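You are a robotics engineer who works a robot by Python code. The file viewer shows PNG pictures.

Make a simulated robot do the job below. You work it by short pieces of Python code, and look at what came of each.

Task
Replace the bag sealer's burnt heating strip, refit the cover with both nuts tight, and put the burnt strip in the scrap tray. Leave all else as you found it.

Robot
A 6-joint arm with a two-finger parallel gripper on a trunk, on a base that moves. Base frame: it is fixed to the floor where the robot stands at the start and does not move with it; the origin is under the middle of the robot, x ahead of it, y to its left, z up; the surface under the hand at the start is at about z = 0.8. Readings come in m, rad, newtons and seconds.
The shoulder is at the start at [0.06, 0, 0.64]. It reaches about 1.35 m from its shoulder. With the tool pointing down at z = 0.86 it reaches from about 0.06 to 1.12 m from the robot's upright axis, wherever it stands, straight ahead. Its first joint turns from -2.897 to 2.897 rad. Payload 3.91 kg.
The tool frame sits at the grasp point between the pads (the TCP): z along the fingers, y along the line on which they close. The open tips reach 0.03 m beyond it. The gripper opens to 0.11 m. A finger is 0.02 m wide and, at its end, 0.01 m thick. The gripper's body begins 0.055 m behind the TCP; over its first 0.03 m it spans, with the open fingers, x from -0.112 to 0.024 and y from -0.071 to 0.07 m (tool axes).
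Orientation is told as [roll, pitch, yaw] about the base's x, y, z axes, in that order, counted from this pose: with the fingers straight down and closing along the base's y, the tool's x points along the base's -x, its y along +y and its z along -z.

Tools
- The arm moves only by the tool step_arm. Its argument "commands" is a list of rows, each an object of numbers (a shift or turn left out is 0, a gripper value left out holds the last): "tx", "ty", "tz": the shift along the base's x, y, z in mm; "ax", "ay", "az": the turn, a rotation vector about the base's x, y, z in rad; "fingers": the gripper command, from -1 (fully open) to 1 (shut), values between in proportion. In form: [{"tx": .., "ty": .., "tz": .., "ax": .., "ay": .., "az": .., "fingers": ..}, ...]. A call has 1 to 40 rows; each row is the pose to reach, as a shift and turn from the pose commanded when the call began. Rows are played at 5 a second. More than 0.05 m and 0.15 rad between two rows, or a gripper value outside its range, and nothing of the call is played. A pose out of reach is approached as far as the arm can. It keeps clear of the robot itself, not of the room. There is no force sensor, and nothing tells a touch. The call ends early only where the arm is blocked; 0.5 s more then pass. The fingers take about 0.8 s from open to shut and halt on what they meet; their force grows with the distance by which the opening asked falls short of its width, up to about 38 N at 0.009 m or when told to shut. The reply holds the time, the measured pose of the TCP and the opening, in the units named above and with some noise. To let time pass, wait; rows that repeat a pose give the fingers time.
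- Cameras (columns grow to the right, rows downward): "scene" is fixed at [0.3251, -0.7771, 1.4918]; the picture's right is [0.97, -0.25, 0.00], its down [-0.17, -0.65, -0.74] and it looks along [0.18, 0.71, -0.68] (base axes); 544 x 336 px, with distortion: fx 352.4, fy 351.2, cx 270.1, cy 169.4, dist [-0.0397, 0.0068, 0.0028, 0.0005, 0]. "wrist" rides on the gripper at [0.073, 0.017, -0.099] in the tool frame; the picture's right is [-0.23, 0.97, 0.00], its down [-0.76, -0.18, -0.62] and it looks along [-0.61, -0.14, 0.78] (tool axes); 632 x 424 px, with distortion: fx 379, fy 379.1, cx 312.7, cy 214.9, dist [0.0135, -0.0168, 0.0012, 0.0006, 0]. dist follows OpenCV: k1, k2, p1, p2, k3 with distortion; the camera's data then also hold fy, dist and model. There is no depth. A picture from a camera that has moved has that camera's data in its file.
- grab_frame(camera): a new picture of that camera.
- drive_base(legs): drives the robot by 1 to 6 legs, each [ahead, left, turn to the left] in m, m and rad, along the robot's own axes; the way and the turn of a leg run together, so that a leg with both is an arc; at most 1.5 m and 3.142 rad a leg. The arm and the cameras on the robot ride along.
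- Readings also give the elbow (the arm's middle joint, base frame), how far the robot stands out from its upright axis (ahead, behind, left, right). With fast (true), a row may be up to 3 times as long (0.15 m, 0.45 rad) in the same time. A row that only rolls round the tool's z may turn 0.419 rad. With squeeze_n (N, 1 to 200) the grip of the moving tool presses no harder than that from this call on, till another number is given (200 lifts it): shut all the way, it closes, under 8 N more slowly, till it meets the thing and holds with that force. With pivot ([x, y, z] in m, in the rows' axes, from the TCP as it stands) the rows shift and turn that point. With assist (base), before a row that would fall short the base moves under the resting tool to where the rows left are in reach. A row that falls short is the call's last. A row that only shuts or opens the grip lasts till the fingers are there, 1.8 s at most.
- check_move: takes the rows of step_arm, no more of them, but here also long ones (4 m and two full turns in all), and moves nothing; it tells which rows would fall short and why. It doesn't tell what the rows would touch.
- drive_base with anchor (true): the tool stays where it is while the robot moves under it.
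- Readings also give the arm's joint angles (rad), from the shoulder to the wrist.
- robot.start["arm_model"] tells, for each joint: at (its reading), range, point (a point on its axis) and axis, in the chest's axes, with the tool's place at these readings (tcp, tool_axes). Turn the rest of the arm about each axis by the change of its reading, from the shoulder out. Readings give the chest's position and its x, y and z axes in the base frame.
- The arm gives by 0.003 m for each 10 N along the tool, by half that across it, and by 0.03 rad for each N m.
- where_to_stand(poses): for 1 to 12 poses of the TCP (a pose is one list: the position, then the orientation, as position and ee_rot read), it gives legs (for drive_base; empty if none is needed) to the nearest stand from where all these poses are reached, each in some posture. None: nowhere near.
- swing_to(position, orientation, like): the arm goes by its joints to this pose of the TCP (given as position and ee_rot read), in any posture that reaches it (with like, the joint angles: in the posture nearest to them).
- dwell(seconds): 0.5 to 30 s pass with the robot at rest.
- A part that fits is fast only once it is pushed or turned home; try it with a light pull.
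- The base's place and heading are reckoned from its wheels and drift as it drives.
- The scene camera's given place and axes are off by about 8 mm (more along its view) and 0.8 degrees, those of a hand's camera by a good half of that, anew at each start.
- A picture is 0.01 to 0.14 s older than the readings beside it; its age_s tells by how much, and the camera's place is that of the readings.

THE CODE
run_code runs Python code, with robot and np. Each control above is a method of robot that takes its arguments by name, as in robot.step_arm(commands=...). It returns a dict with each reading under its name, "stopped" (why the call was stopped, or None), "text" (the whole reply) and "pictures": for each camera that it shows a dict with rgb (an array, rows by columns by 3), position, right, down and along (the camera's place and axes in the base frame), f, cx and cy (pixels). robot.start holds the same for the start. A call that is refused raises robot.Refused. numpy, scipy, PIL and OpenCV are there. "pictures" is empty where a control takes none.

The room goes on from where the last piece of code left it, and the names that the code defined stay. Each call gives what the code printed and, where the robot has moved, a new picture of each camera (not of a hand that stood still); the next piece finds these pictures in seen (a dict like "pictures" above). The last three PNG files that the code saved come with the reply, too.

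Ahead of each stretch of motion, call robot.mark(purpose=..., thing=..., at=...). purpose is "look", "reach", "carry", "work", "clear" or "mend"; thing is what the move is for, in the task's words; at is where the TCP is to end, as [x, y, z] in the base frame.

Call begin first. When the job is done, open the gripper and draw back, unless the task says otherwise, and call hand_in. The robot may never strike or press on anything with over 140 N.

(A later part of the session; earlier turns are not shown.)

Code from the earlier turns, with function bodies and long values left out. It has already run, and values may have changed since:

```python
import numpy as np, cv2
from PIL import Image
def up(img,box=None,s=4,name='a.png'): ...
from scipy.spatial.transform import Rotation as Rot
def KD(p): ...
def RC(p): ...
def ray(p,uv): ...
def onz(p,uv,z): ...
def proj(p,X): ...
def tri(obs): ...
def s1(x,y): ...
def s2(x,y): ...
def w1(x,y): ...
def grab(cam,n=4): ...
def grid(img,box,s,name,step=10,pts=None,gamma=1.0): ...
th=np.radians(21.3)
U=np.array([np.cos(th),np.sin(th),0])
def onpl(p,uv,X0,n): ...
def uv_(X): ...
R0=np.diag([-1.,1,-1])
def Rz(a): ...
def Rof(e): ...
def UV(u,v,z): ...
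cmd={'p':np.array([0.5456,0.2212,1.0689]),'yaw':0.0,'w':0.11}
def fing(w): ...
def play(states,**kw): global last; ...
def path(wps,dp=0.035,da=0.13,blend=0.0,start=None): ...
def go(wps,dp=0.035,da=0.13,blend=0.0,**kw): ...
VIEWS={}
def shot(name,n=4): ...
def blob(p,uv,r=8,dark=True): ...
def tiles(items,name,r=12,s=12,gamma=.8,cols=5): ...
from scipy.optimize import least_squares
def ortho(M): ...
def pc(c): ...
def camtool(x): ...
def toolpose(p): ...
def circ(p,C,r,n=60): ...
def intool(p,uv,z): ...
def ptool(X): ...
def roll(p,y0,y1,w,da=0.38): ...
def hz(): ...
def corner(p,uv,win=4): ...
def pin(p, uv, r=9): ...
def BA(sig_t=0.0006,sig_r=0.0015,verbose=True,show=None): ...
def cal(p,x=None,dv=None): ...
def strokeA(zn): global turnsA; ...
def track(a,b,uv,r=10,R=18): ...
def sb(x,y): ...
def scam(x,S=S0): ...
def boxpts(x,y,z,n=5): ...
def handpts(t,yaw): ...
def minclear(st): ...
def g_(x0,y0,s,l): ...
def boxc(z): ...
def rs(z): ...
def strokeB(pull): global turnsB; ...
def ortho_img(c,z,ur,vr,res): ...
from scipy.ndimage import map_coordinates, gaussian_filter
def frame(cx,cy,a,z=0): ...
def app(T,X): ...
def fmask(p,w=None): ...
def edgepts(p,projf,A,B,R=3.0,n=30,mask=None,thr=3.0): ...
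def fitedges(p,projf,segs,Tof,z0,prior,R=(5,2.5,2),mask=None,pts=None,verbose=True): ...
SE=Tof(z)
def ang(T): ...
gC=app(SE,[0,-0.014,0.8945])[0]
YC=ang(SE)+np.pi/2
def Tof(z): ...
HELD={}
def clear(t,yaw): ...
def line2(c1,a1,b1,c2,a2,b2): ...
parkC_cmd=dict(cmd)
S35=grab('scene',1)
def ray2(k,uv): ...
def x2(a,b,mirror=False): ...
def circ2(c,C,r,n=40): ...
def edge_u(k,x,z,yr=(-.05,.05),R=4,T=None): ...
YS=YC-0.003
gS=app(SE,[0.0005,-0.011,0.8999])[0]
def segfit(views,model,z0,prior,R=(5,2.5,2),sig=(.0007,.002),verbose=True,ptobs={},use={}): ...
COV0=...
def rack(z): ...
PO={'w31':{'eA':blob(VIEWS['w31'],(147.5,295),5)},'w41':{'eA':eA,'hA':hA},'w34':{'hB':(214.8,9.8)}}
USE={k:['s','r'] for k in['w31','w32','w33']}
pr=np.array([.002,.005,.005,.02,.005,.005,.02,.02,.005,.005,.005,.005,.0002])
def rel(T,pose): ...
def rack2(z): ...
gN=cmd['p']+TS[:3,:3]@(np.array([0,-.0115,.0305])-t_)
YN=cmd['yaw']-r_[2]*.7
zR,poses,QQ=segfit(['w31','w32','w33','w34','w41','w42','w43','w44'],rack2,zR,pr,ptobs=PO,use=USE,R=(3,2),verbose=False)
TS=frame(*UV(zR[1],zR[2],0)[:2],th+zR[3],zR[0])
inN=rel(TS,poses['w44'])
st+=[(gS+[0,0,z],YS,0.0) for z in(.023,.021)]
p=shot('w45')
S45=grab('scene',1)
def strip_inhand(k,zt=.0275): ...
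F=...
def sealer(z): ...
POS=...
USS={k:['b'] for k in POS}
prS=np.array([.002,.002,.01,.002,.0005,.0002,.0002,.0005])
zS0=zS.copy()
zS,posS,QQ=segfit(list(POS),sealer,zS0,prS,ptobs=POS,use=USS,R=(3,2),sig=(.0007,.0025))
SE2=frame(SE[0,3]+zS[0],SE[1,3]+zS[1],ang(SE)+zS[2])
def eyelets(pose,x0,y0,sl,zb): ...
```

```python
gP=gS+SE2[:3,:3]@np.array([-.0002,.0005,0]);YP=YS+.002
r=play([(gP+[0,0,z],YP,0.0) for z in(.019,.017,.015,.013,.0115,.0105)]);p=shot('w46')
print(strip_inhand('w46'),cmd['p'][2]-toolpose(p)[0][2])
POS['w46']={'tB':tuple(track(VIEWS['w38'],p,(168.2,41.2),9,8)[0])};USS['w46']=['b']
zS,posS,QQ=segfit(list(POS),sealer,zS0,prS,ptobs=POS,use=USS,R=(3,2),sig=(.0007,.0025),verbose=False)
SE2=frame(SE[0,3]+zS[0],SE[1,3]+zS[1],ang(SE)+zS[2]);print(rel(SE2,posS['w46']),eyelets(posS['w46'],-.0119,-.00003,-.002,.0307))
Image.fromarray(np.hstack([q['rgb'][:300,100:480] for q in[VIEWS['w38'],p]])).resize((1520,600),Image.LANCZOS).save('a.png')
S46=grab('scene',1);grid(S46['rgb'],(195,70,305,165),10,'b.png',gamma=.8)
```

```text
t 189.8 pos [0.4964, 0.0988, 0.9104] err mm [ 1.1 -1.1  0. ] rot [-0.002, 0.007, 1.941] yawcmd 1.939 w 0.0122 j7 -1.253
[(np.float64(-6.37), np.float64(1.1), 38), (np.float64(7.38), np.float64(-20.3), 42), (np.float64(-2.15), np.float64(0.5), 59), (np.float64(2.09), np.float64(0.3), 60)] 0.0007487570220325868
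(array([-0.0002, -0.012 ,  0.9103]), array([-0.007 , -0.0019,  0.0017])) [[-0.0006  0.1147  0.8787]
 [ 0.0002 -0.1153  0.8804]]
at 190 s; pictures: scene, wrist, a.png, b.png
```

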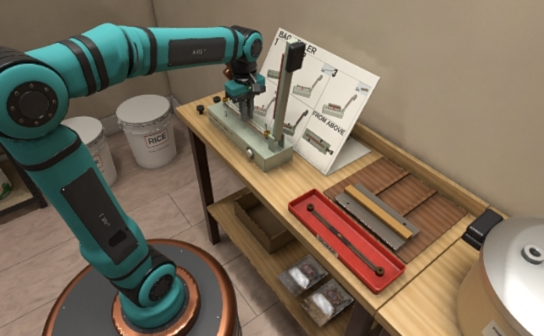

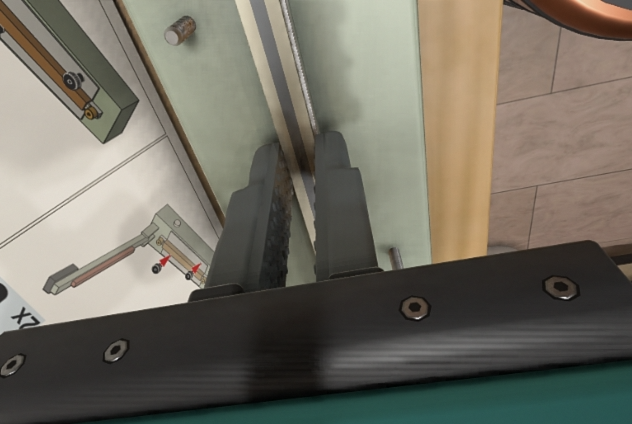

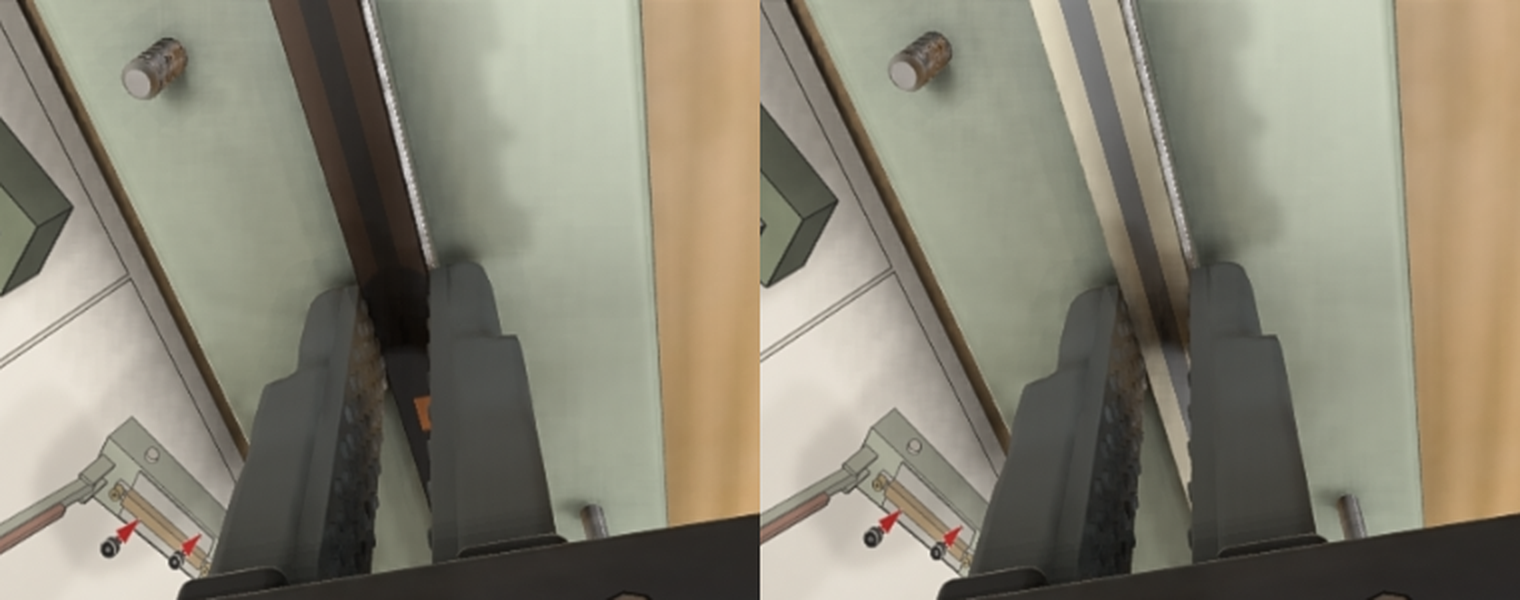

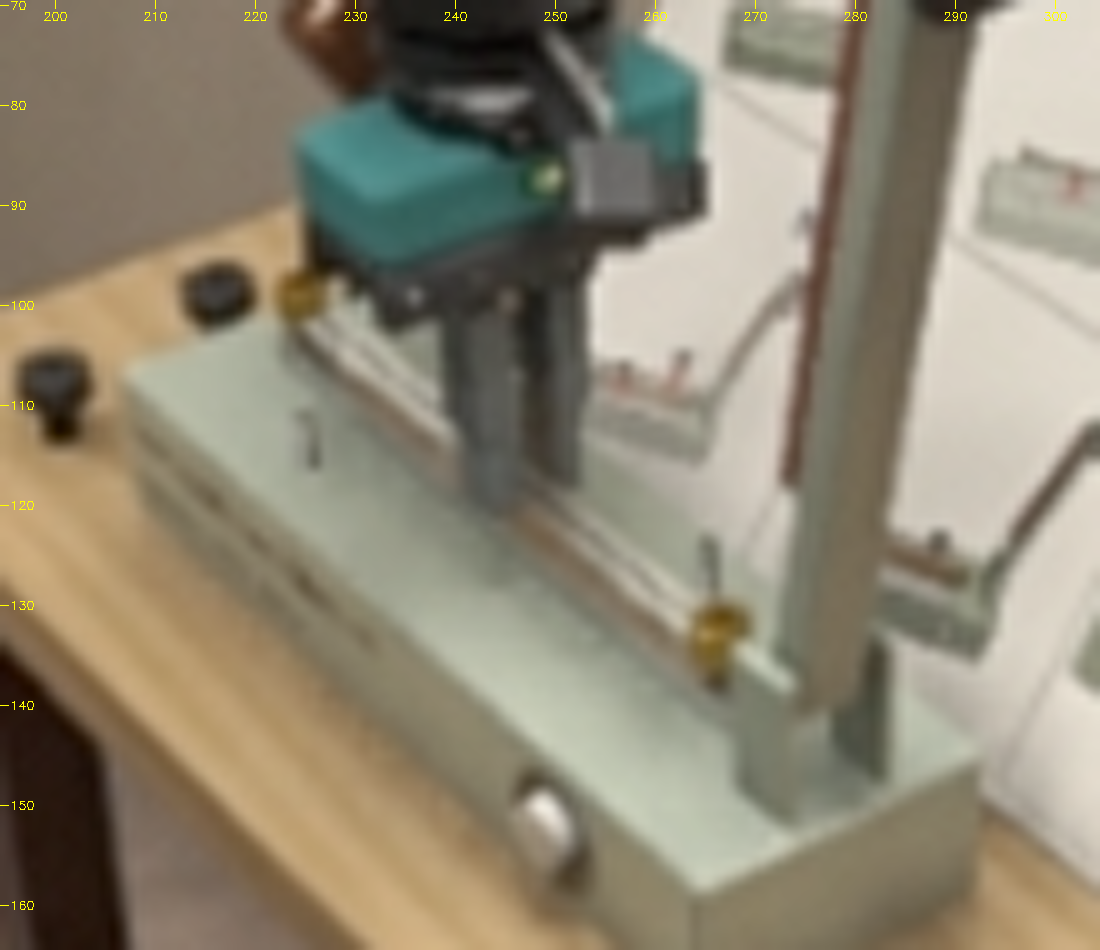

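```python
def chk(name,ref,uv):
    global zS,posS,SE2
    p=shot(name);print(strip_inhand(name)[2:],cmd['p'][2]-toolpose(p)[0][2])
    POS[name]={'tB':tuple(track(VIEWS[ref],p,uv,9,8)[0])};USS[name]=['b']
    zS,posS,QQ=segfit(list(POS),sealer,zS0,prS,ptobs=POS,use=USS,R=(3,2),sig=(.0007,.0025),verbose=False)
    SE2=frame(SE[0,3]+zS[0],SE[1,3]+zS[1],ang(SE)+zS[2]);q=rel(SE2,posS[name]);print(q,eyelets(posS[name],-.0119,-.00003,-.002,.0307));return q
r=play([(gP+[0,0,z],YP,0.0) for z in(.0085,.0065,.005)]);q=chk('w47','w38',(168.2,41.2))
sl=strip_inhand('w47')[2]
if q[0][2]-cmd['p'][2]<.001 and abs(q[1][0])<.011 and abs(sl[1])<4 and abs(sl[0]+2.15)<.1:
    r=play([(gP+[0,0,z],YP,0.0) for z in(.003,.001,-.0005,-.0015)]);q=chk('w48','w37',(159.8,46.3))
p=shot('tmp')
Image.fromarray(np.hstack([q['rgb'][:300,100:480] for q in[VIEWS['w37'],p]])).resize((1520,600),Image.LANCZOS).save('a.png')
S48=grab('scene',1);grid(S48['rgb'],(195,70,305,165),10,'b.png',gamma=.8)
```

```text
t 190.7 pos [0.4956, 0.0992, 0.9071] err mm [ 0.3 -0.7  2.2] rot [-0.001, 0.005, 1.942] yawcmd 1.939 w 0.0122 j7 -1.255
[(np.float64(-2.15), np.float64(1.7), 59), (np.float64(2.08), np.float64(1.4), 60)] -0.0020101091913026226
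(array([-0.0003, -0.012 ,  0.9059]), array([-0.0049, -0.0011,  0.0019])) [[-0.0007  0.1147  0.8746]
 [ 0.0002 -0.1153  0.8758]]
at 191 s; pictures: scene, wrist, a.png, b.png
```

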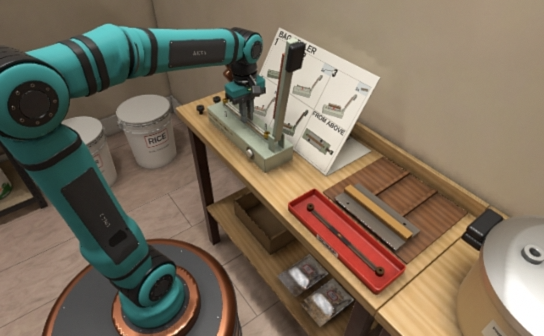

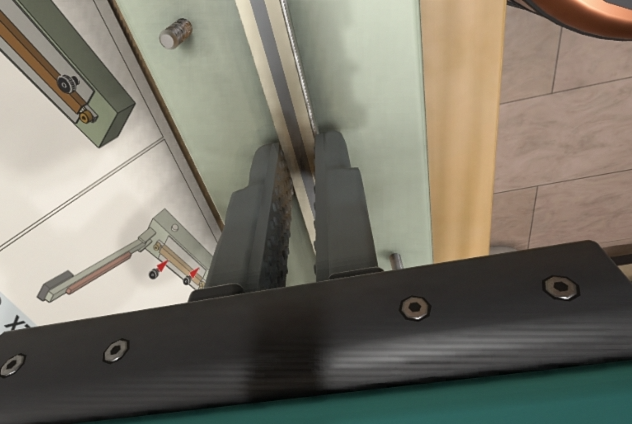

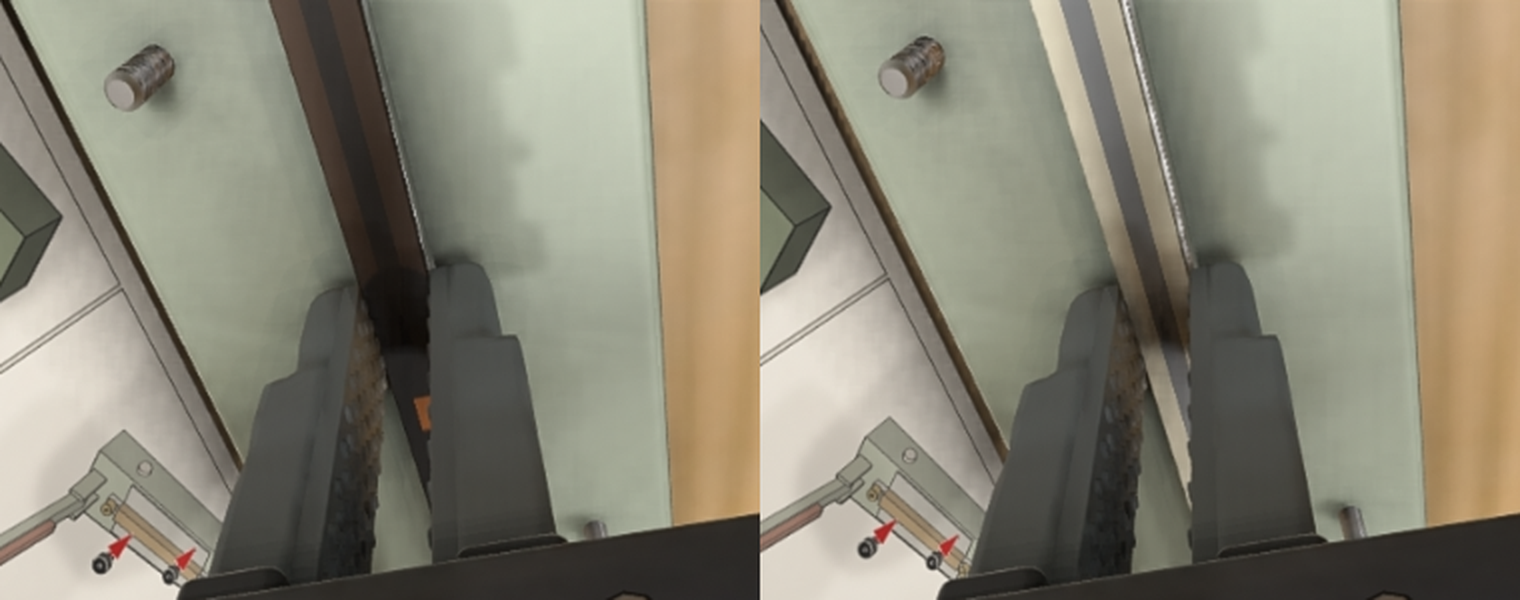

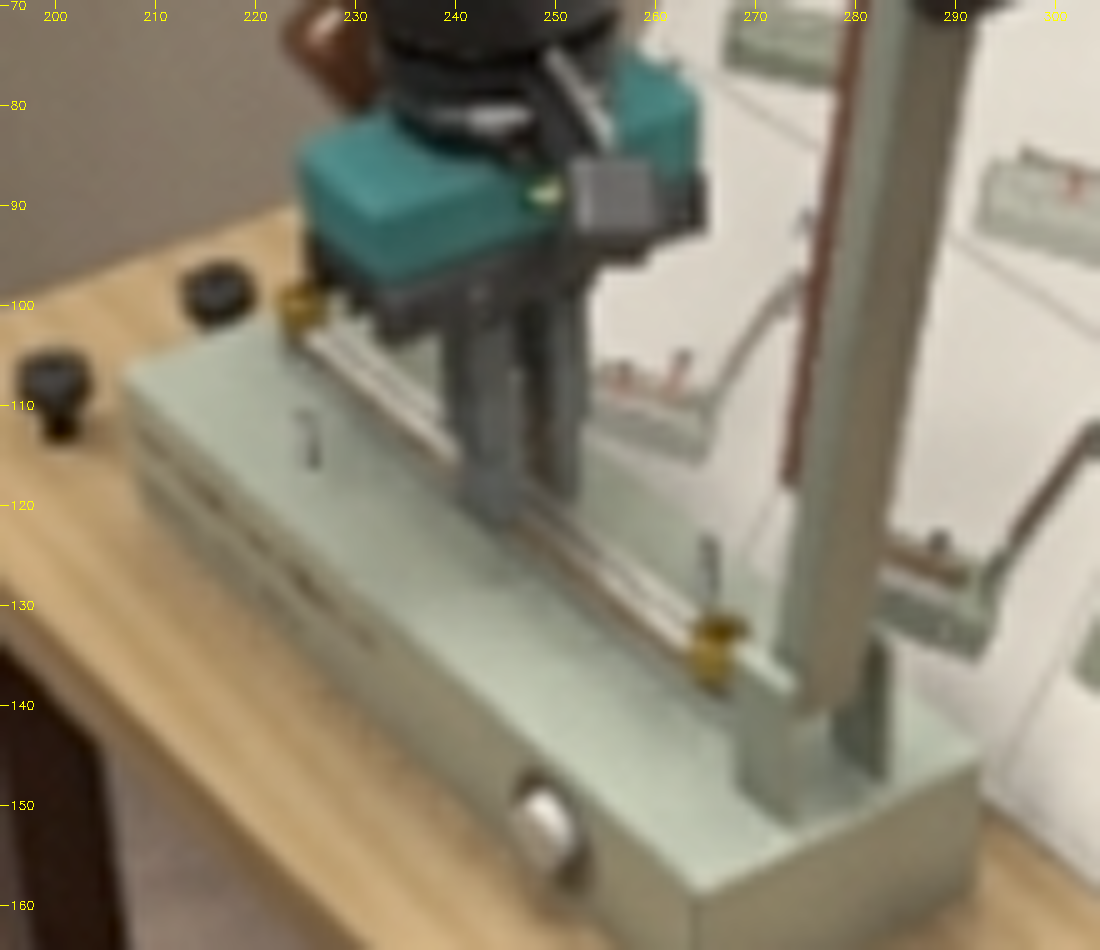

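```python
YP-=.002
r=play([(gP+[0,0,z],YP,0.0) for z in(.003,.001,-.001,-.002)]);q=chk('w48','w37',(159.8,46.3))
p=VIEWS['w48']
Image.fromarray(np.hstack([q['rgb'][:300,100:480] for q in[VIEWS['w37'],p]])).resize((1520,600),Image.LANCZOS).save('a.png')
S48=grab('scene',1);grid(S48['rgb'],(195,70,305,165),10,'b.png',gamma=.8)
```

```text
t 191.7 pos [0.4958, 0.0991, 0.9008] err mm [ 0.5 -0.8  2.9] rot [-0.002, 0.003, 1.942] yawcmd 1.937 w 0.0122 j7 -1.255
[(np.float64(-2.15), np.float64(2.9), 59), (np.float64(2.08), np.float64(2.7), 60)] -0.002497983902368661
(array([-0.0002, -0.0121,  0.9007]), array([-0.0033, -0.0019,  0.0029])) [[-0.0008  0.1147  0.8695]
 [ 0.0004 -0.1153  0.8703]]
at 192 s; pictures: scene, wrist, a.png, b.png
```

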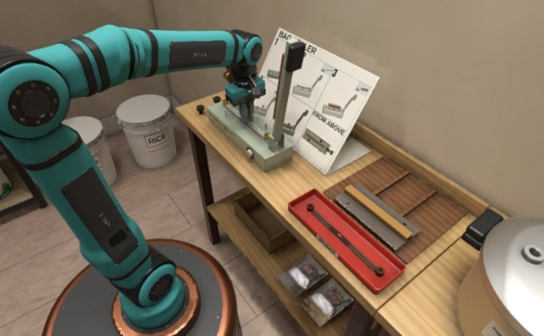

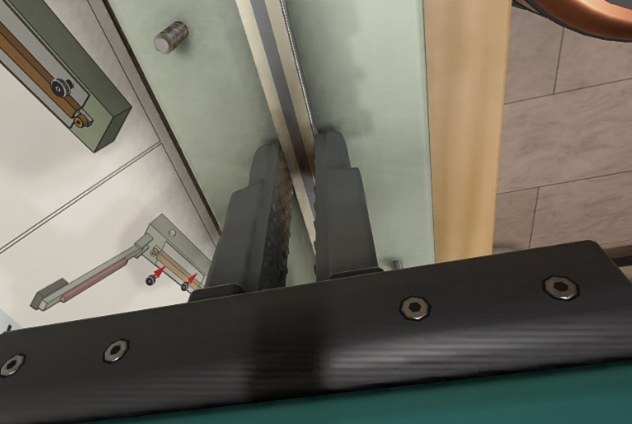

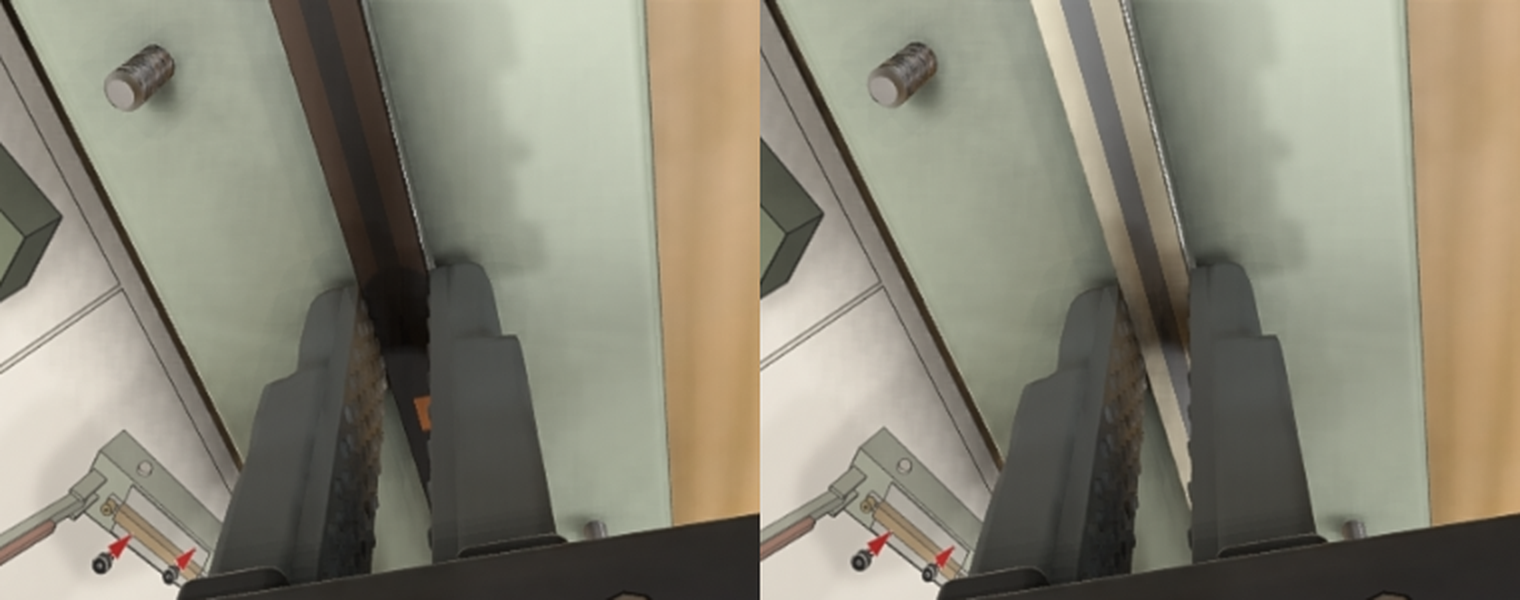

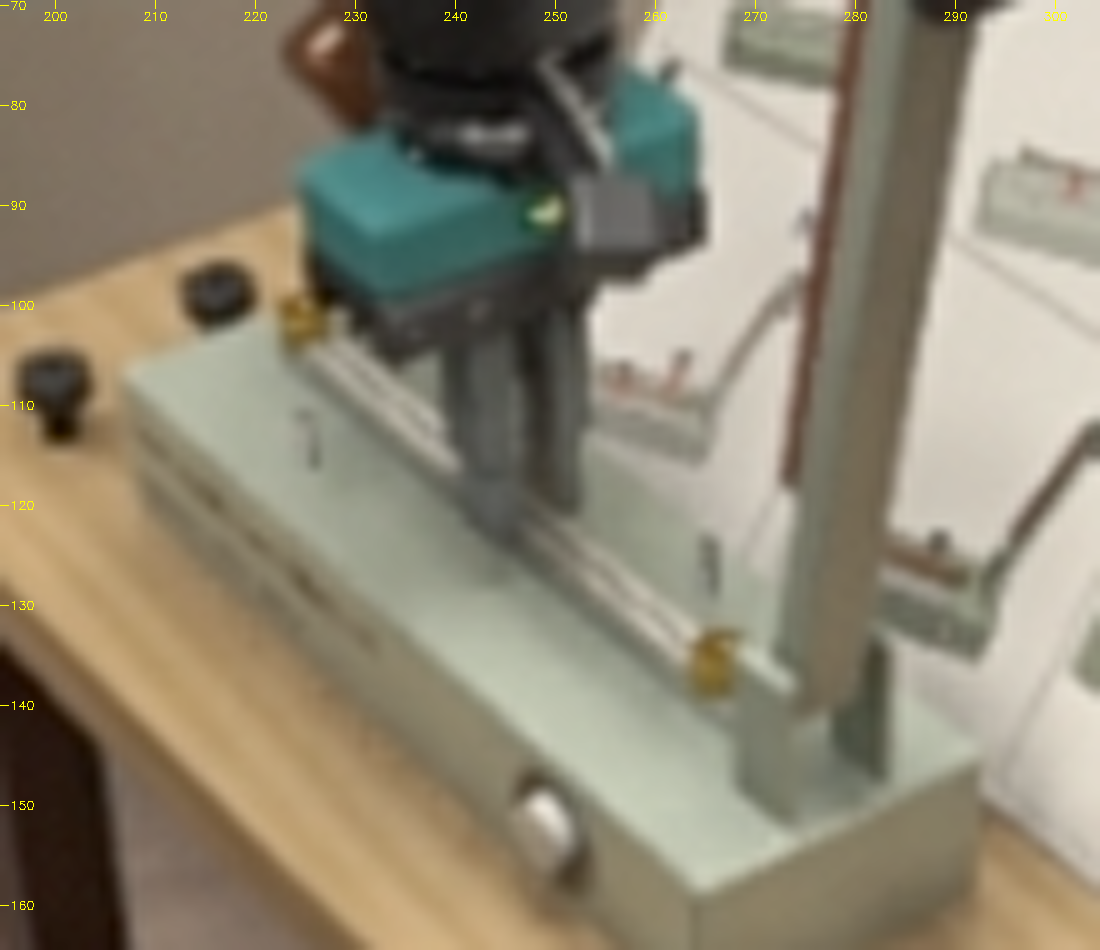

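```python
HELD.clear()
up_=app(SE,[-0.003,0,0.965])[0]
robot.mark(purpose='clear',thing='new heating strip',at=[float(x) for x in up_])
st=[(gP+[0,0,.0002],YP,0.0),(gP+[0,0,.0002],YP,0.026)]
st+=path([(gP+[0,0,.03],None,0.04),(up_,YC,0.04)],dp=0.025,blend=.5,start=st[-1])
play(st);p=shot('w49');S49=grab('scene',1)
Image.fromarray(np.hstack([q['rgb'][225:290,305:380] for q in[VIEWS['w35'],p]])).resize((1500,650),Image.BICUBIC).save('a.png')
Image.fromarray(np.hstack([q['rgb'][90:150,212:285] for q in[S35,S49]])).resize((1460,600),Image.BICUBIC).save('b.png')
```

```text
t 193.9 pos [0.4887, 0.1076, 0.9651] err mm [ 0.3 -0.9  0.1] rot [-0.001, 0.005, 1.944] yawcmd 1.940 w 0.0399 j7 -1.232
at 194 s; pictures: scene, wrist, a.png, b.png
```

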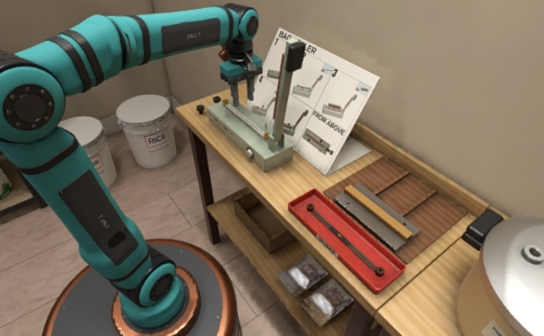

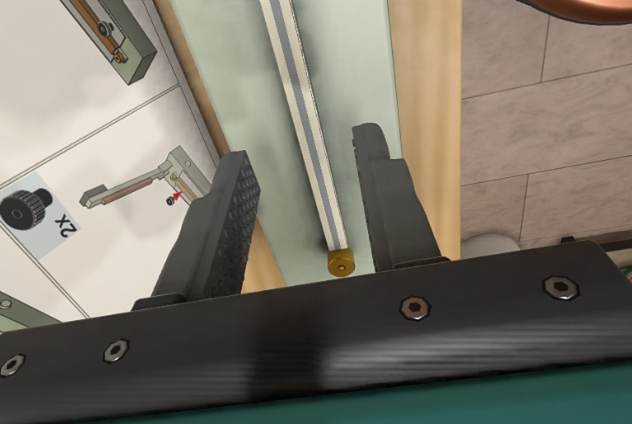

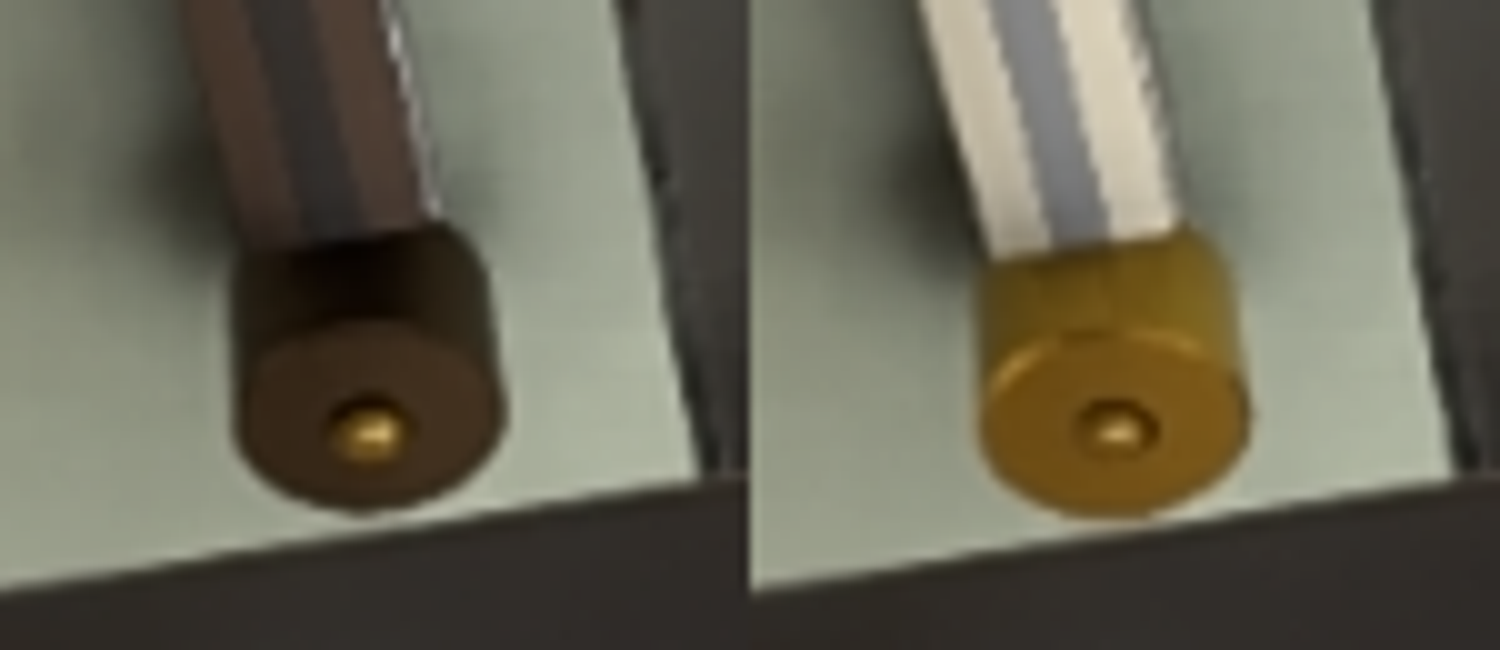

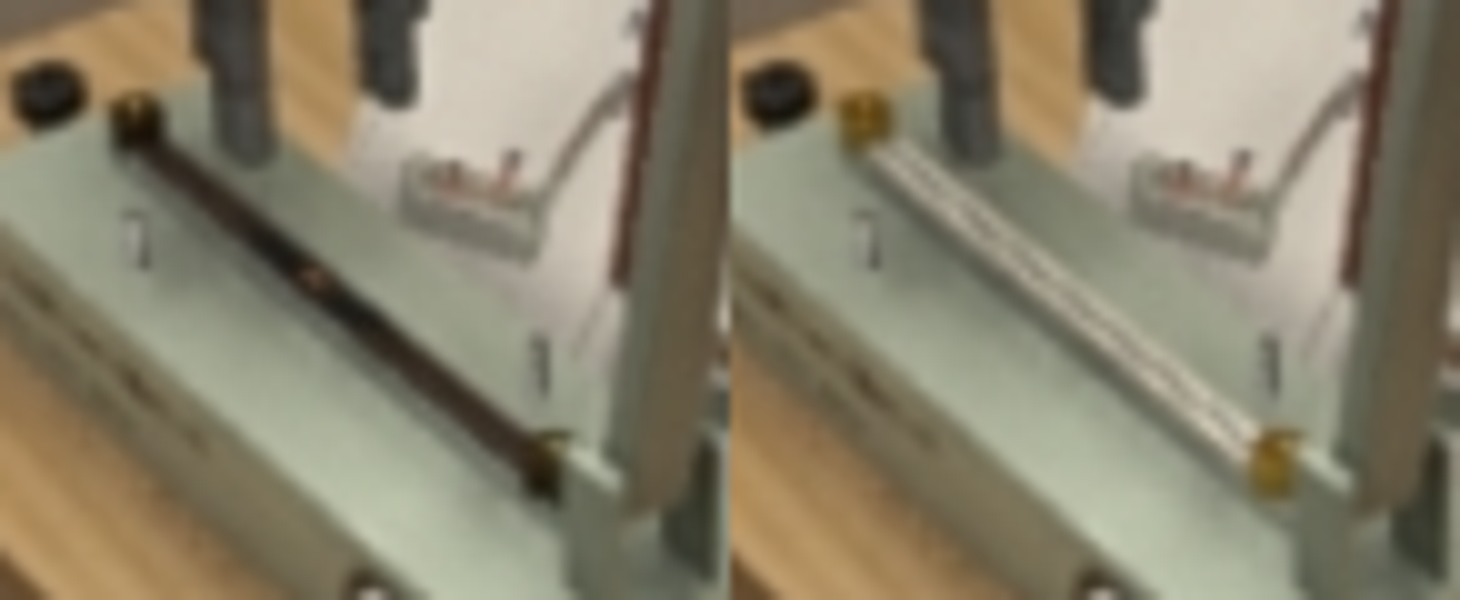

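```python
robot.mark(purpose='reach',thing='cover',at=[float(x) for x in parkC_cmd['p']])
st=path([(UV(.40,-.105,.955),None,0.04)],dp=0.04)
q=dict(VIEWS['w49']);q.pop('pose',None)
def predict(t,yaw,X): return ptool((np.atleast_2d(X)-t)@(Rz(yaw)@R0))
E_=app(SE2,[(0,.115,.8815),(0,-.115,.8815)])
for u,v in[(.40,-.105),(.41,-.06),(.39,-.09),(.38,-.12),(.40,-.15),(.385,-.17),(.37,-.2)]:print(u,v,predict(UV(u,v,.955),YC,E_).round(0).tolist(),clear(UV(u,v,.955),YC))
```

```text
0.4 -0.105 [[224.0, 323.0], [7.0, -34.0]] {'brown': (189, 195), 'barm': (174, 249), 'cam': (96, 282), 'body': (105, 202), 'blk': (166, 240), 'wrist': (108, 255), 'fore': (128, 999)}
0.41 -0.06 [[213.0, 280.0], [-48.0, -187.0]] {'brown': (234, 187), 'barm': (217, 240), 'cam': (115, 273), 'body': (148, 194), 'blk': (206, 231), 'wrist': (146, 247), 'fore': (164, 999)}
0.39 -0.09 [[203.0, 312.0], [-41.0, -70.0]] {'brown': (205, 204), 'barm': (191, 257), 'cam': (112, 291), 'body': (122, 211), 'blk': (183, 248), 'wrist': (126, 264), 'fore': (146, 999)}
0.38 -0.12 [[206.0, 338.0], [-9.0, 20.0]] {'brown': (178, 213), 'barm': (166, 266), 'cam': (111, 300), 'body': (98, 220), 'blk': (161, 257), 'wrist': (106, 273), 'fore': (127, 999)}
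0.4 -0.15 [[244.0, 356.0], [75.0, 79.0]] {'brown': (145, 195), 'barm': (131, 249), 'cam': (88, 282), 'body': (62, 202), 'blk': (125, 240), 'wrist': (70, 255), 'fore': (91, 999)}
0.385 -0.17 [[235.0, 371.0], [72.0, 126.0]] {'brown': (128, 209), 'barm': (118, 262), 'cam': (103, 295), 'body': (54, 216), 'blk': (117, 253), 'wrist': (64, 269), 'fore': (88, 999)}
0.37 -0.2 [[231.0, 390.0], [81.0, 182.0]] {'brown': (105, 222), 'barm': (102, 275), 'cam': (118, 308), 'body': (54, 229), 'blk': (108, 266), 'wrist': (59, 282), 'fore': (84, 999)}
at 194 s; pictures: none, as the robot has not moved
```

```python
go([(UV(.415,-.045,.955),None,0.04)],dp=0.04);p=shot('w50')
go([(UV(.39,-.17,.95),None,0.04)],dp=0.04);p2=shot('w51')
a=proj(cal(p),E_[0])[0];b=proj(cal(p2),E_[1])[0];print(a,b)
def crop(q,c,r,s,name,pts=None,gamma=.7):
    x,y=int(c[0]),int(c[1]);grid(q['rgb'],(max(x-r,0),max(y-r,0),x+r,y+r),s,name,gamma=gamma,pts=pts)
crop(p,a,40,12,'a.png');crop(p2,b,50,10,'b.png')
```

```text
t 195.3 pos [0.4026, 0.1081, 0.9558] err mm [-0.4 -0.7  0.8] rot [-0.001, 0.005, 1.944] yawcmd 1.940 w 0.0399 j7 -1.096
t 196.9 pos [0.4251, -0.0175, 0.9507] err mm [-0.  -0.8  0.7] rot [-0.002, -0.001, 1.942] yawcmd 1.940 w 0.0399 j7 -1.395
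[210.7042 264.1828] [ 75.5939 128.5941]
at 197 s; pictures: scene, wrist, a.png, b.png
```

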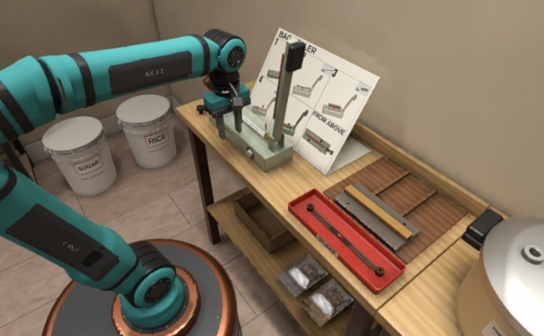

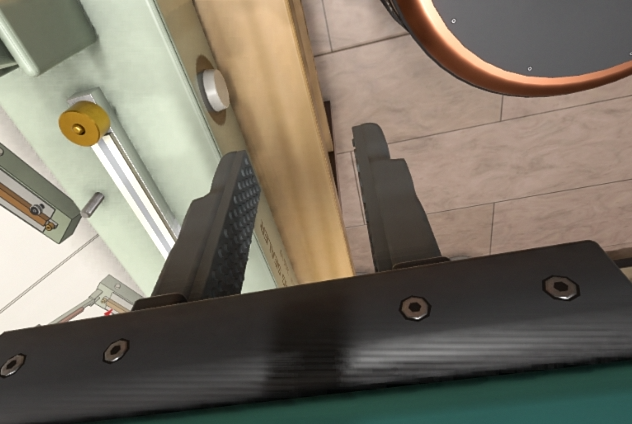

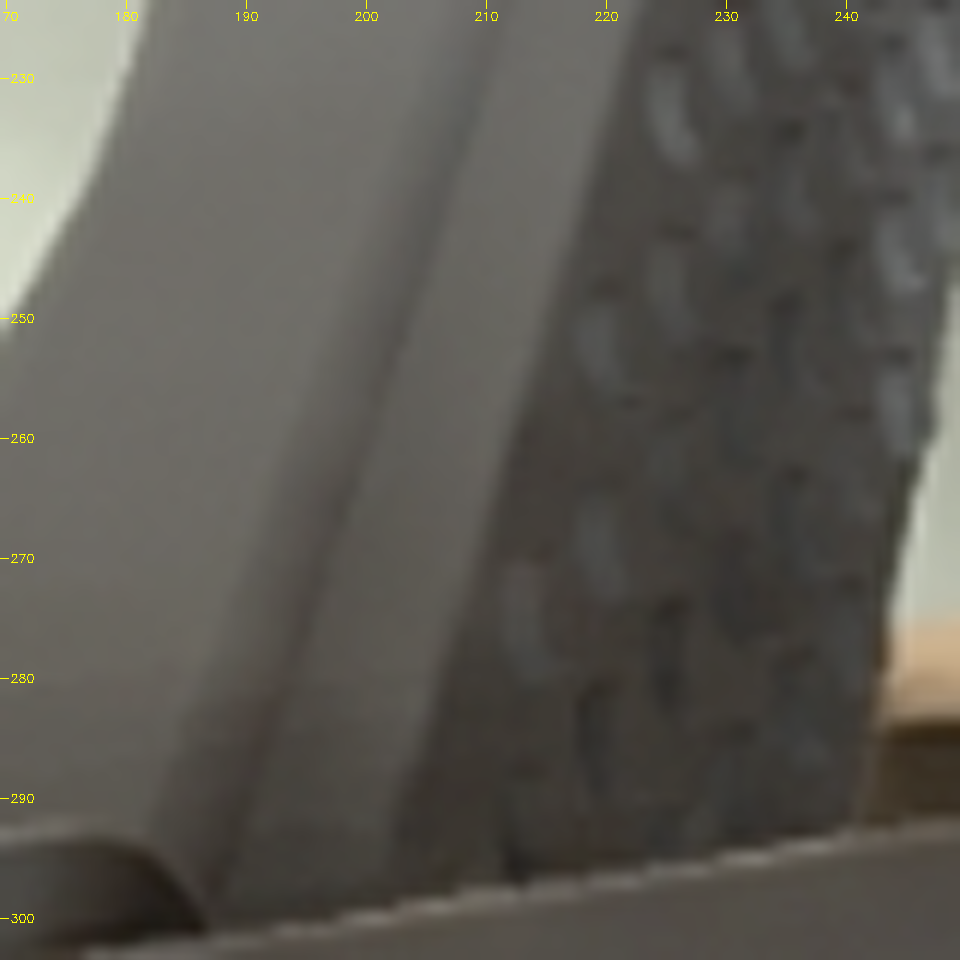

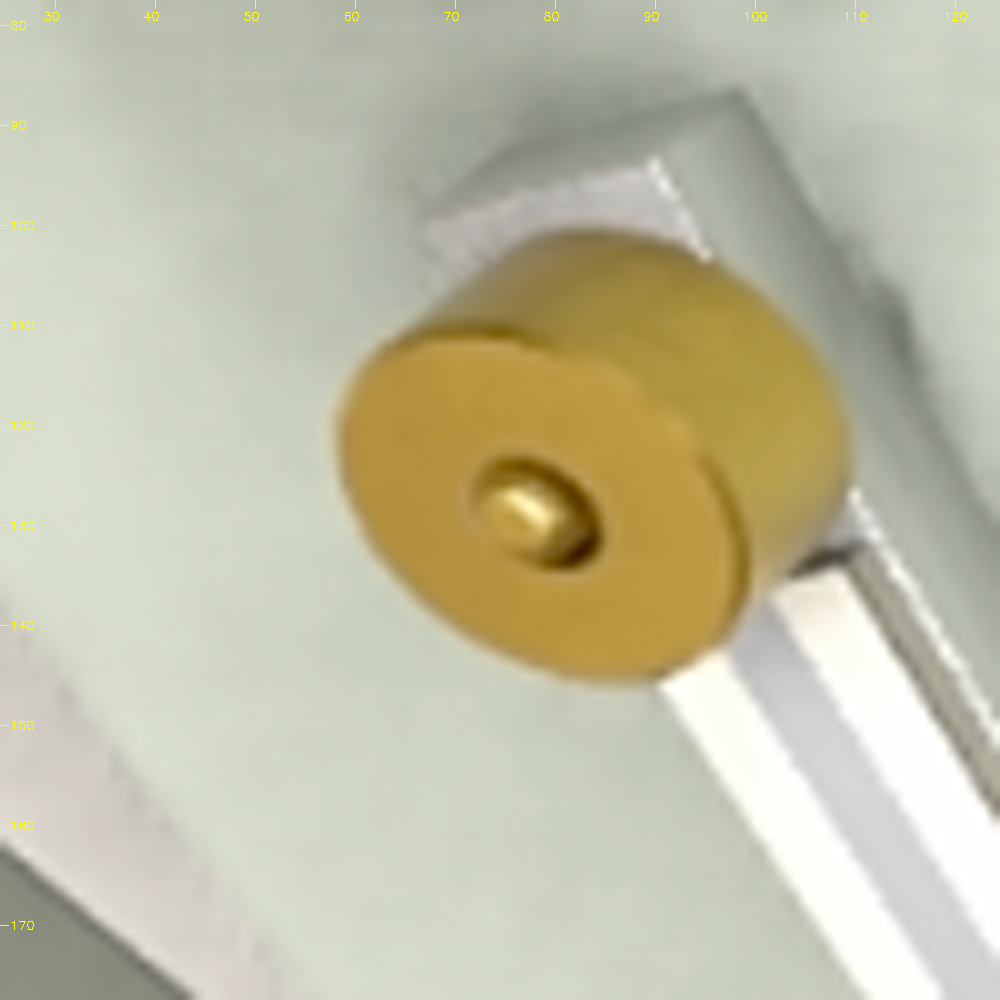

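```python
grid(VIEWS['w50']['rgb'],(20,0,260,260),5,'a.png',gamma=.9,step=20)
for k in['w49','w50','w51','w35']:
    p=VIEWS[k];out=[]
    for x,z in[(.0063,.8725),(.0021,.8725),(-.0021,.8725),(-.051,.8577)]:
        try:
            s,n=edge_u(k,x,z,(-.10,.10),2.5,SE2);out.append((round(s[0]*1000,2),round(s[1]*1000,1),n))
        except Exception as e: out.append(None)
    print(k,out,app(np.linalg.inv(SE2),cal(p)['position'])[0])
```

```text
w49 [(np.float64(5.8), np.float64(-0.6), 38), (np.float64(1.53), np.float64(-1.2), 38), (np.float64(-2.7), np.float64(-0.8), 38), (np.float64(-51.45), np.float64(1.0), 19)] [-0.0242 -0.0729  1.0661]
w50 [(np.float64(5.61), np.float64(-1.6), 29), (np.float64(1.39), np.float64(-1.7), 27), (np.float64(-2.81), np.float64(-1.3), 26), (np.float64(-51.82), np.float64(0.4), 31)] [-0.1041 -0.0408  1.0565]
w51 [(np.float64(4.93), np.float64(-2.0), 17), (np.float64(0.69), np.float64(-2.1), 16), (np.float64(-3.45), np.float64(-1.8), 15), (np.float64(-52.05), np.float64(0.2), 14)] [-0.1289 -0.1667  1.0507]
w35 [(np.float64(6.86), np.float64(4.3), 38), (np.float64(2.42), np.float64(0.2), 23), (np.float64(-1.89), np.float64(0.9), 23), (np.float64(-50.68), np.float64(2.5), 19)] [-0.0225 -0.0735  1.0662]
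at 197 s; pictures: a.png
```

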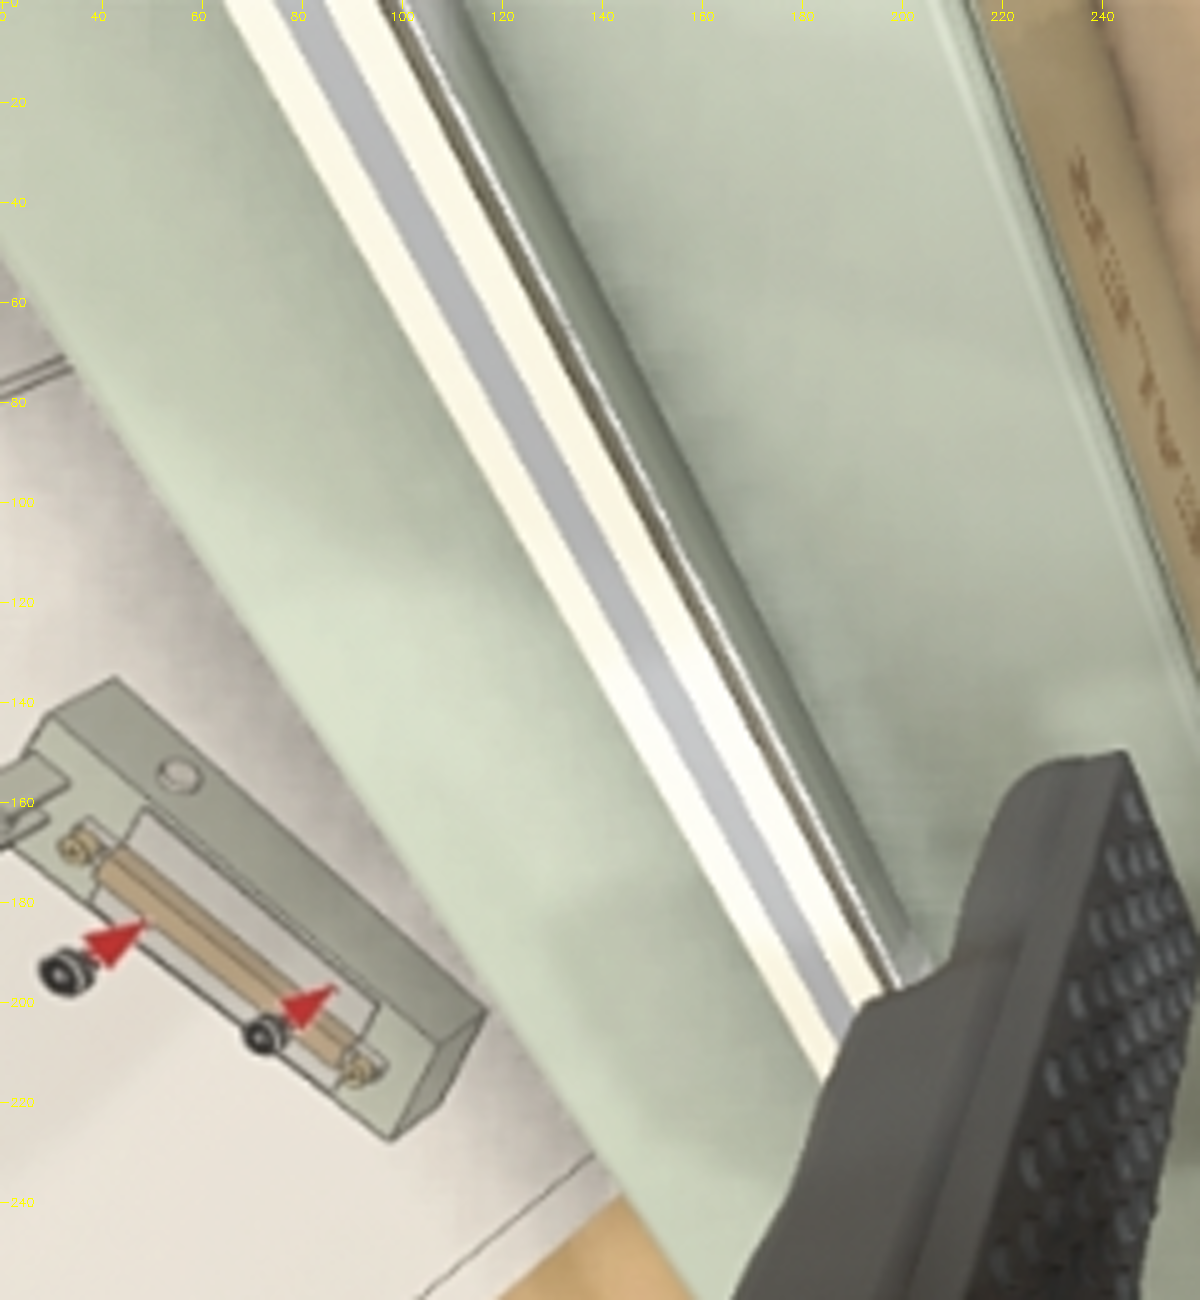

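```python
TC=frame(*UV(zR[4],zR[5],0)[:2],th+zR[6],zR[0])
gK=app(TC,[0,-0.0143,0.0348])[0]+np.array([-0.0008,0.0011,0]);YK=ang(TC)+np.pi/2-.001;print(gK,parkC_cmd,YK)
st=path([(UV(.365,-.25,.95),None,None),(UV(.365,-.46,.945),None,None),(gK+[0,0,.06]-.02*U,YK,None),(gK+[0,0,.025],None,None),(gK+[0,0,.008],None,0.036)],dp=0.04,blend=1.0)
st+=[(gK+[0,0,z],YK,0.036) for z in(.003,0)]
print(minclear(st));play(st);p=shot('w52')
def coverfit(k,z0=None):
    """cover pose in the tool frame (yaw 90 deg convention): returns TCP in cover frame, rot"""
    p=VIEWS[k];h=p['hole']
    def Tof(z):
        T=np.eye(4);T[:3,:3]=(Rz(np.pi/2)@R0).T@Rot.from_rotvec(z[3:]).as_matrix().T;T[:3,3]=-T[:3,:3]@z[:3];return T
    z,Q=fitedges(p,ptool,{n:COV0[n] for n in['pf','pb','rb']},Tof,np.array([0,-.0143,.0348,0,0,0]),np.array([.002,.004,.002,.006,.006,.01]),R=(5,2.5),mask=fmask(p),pts=[((.031,-.0651,.0015),h)])
    return z
def hole(p,uv):
    # fit the rim of the hole in the plate with an ellipse
    g=gaussian_filter(p['rgb'].astype(float).mean(2),.6);c=np.array(uv,float)
    for it in range(2):
        q=[]
        for a in np.linspace(0,2*np.pi,36,endpoint=False):
            s=np.arange(9,17,.25);pr_=map_coordinates(g,[c[1]+s*np.sin(a),c[0]+s*np.cos(a)],order=1);d=pr_[2:]-pr_[:-2];i=d.argmax();q.append(c+s[i+1]*np.array([np.cos(a),np.sin(a)]))
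        e=cv2.fitEllipse(np.array(q,np.float32));c=np.array(e[0])
    return c
for k in['w30','w33','w52']:
    VIEWS[k]['hole']=hole(VIEWS[k],(175.5,44));print(k,VIEWS[k]['hole'],coverfit(k))
```

```text
[ 0.7336 -0.3144  0.853 ] {'p': array([ 0.7341, -0.3138,  0.8535]), 'yaw': 1.9404167478892018, 'w': 0.0} 1.9399026906721788
{'brown': (46, 94), 'barm': (74, 110), 'cam': (104, 277), 'body': (43, 172), 'blk': (93, 158), 'wrist': (46, 174), 'fore': (68, 999)}
t 201.0 pos [0.7346, -0.3176, 0.8524] err mm [ 1.  -3.2 -0.6] rot [-0.002, 0.001, 1.942] yawcmd 1.940 w 0.0354 j7 -2.133
{'pf': (25, 0.02), 'pb': (15, -1.17), 'rb': (17, -0.05)} pts [-0.2  0.1]
w30 [175.0884  43.3763] [-0.0002 -0.0143  0.0344 -0.0056  0.0008  0.0016]
{'pf': (24, -0.04), 'pb': (15, -0.05), 'rb': (17, -0.17)} pts [-0.1  0. ]
w33 [175.177   44.0244] [-0.0003 -0.0146  0.0344 -0.0009 -0.0009  0.0029]
{'pf': (12, 0.02), 'pb': (14, 0.07), 'rb': (24, -0.26)} pts [ 0. -0.]
w52 [175.3997  46.5622] [-0.0008 -0.0154  0.0348 -0.0009 -0.0045  0.0019]
at 201 s; pictures: scene, wrist
```

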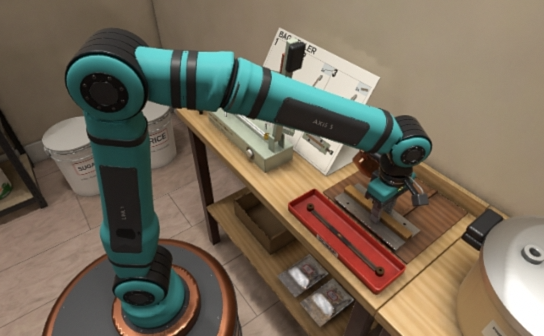

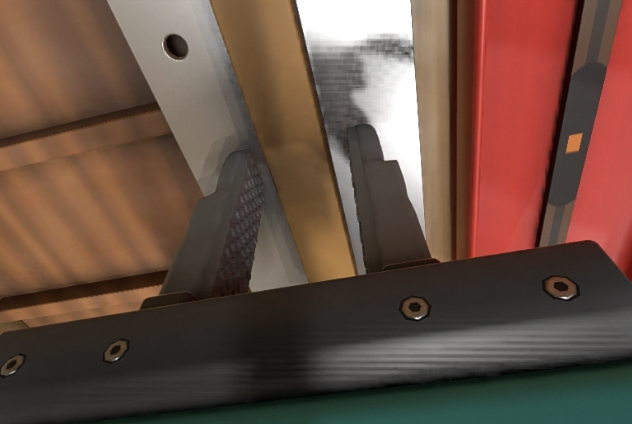

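```python
play([(gK,YK,0.0)],squeeze_n=25)
HELD['cover']=boxpts((-.115,.086),(-.046,.046),(.018,.035),15)
gC2=gC+SE2[:3,:3]@np.array([0,-.0007,0])
robot.mark(purpose='carry',thing='cover',at=[float(x) for x in gC2])
st=[(gK+[0,0,z],YK,0.0) for z in(.003,.010)]
st+=path([(gK+[0,0,.06],None,None),(UV(.50,-.555,.94),None,None),(UV(.365,-.47,.955),None,None),(UV(.365,-.11,.958),YC,None),(gC2+[0,0,.058],None,None),(gC2+[0,0,.035],None,None)],dp=0.038,blend=1.0,start=st[-1])
st+=[(gC2+[0,0,z],YC,0.0) for z in(.029,.026)]
print(minclear(st));play(st);p=shot('w53');S53=grab('scene',1)
p['hole']=hole(p,(175.5,46));zc53=coverfit('w53');print(p['hole'],zc53)
Image.fromarray(np.hstack([q['rgb'][:300,100:480] for q in[VIEWS['w30'],p]])).resize((1520,600),Image.LANCZOS).save('a.png')
Image.fromarray(np.hstack([q['rgb'][20:70,150:200] for q in[VIEWS['w30'],p]])).resize((1200,600),Image.BICUBIC).save('b.png')
```

```text
t 201.7 pos [0.7344, -0.3178, 0.8521] err mm [ 0.8 -3.4 -0.9] rot [-0.002, 0.001, 1.942] yawcmd 1.940 w 0.0219 j7 -2.135
{'brown': (46, 93), 'barm': (75, 111), 'cam': (47, 180), 'body': (58, 100), 'blk': (95, 138), 'wrist': (50, 154), 'cover': (35, 73), 'fore': (67, 999)}
t 207.5 pos [0.4988, 0.0958, 0.9203] err mm [ 2.3 -0.  -0.2] rot [-0.001, 0.001, 1.943] yawcmd 1.940 w 0.0219 j7 -1.267
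{'pf': (24, 0.07), 'pb': (15, -0.11), 'rb': (17, 0.06)} pts [ 0.1 -0. ]
[176.3936  45.8804] [-0.0002 -0.0152  0.0347 -0.0013 -0.0035  0.0013]
at 208 s; pictures: scene, wrist, a.png, b.png
```

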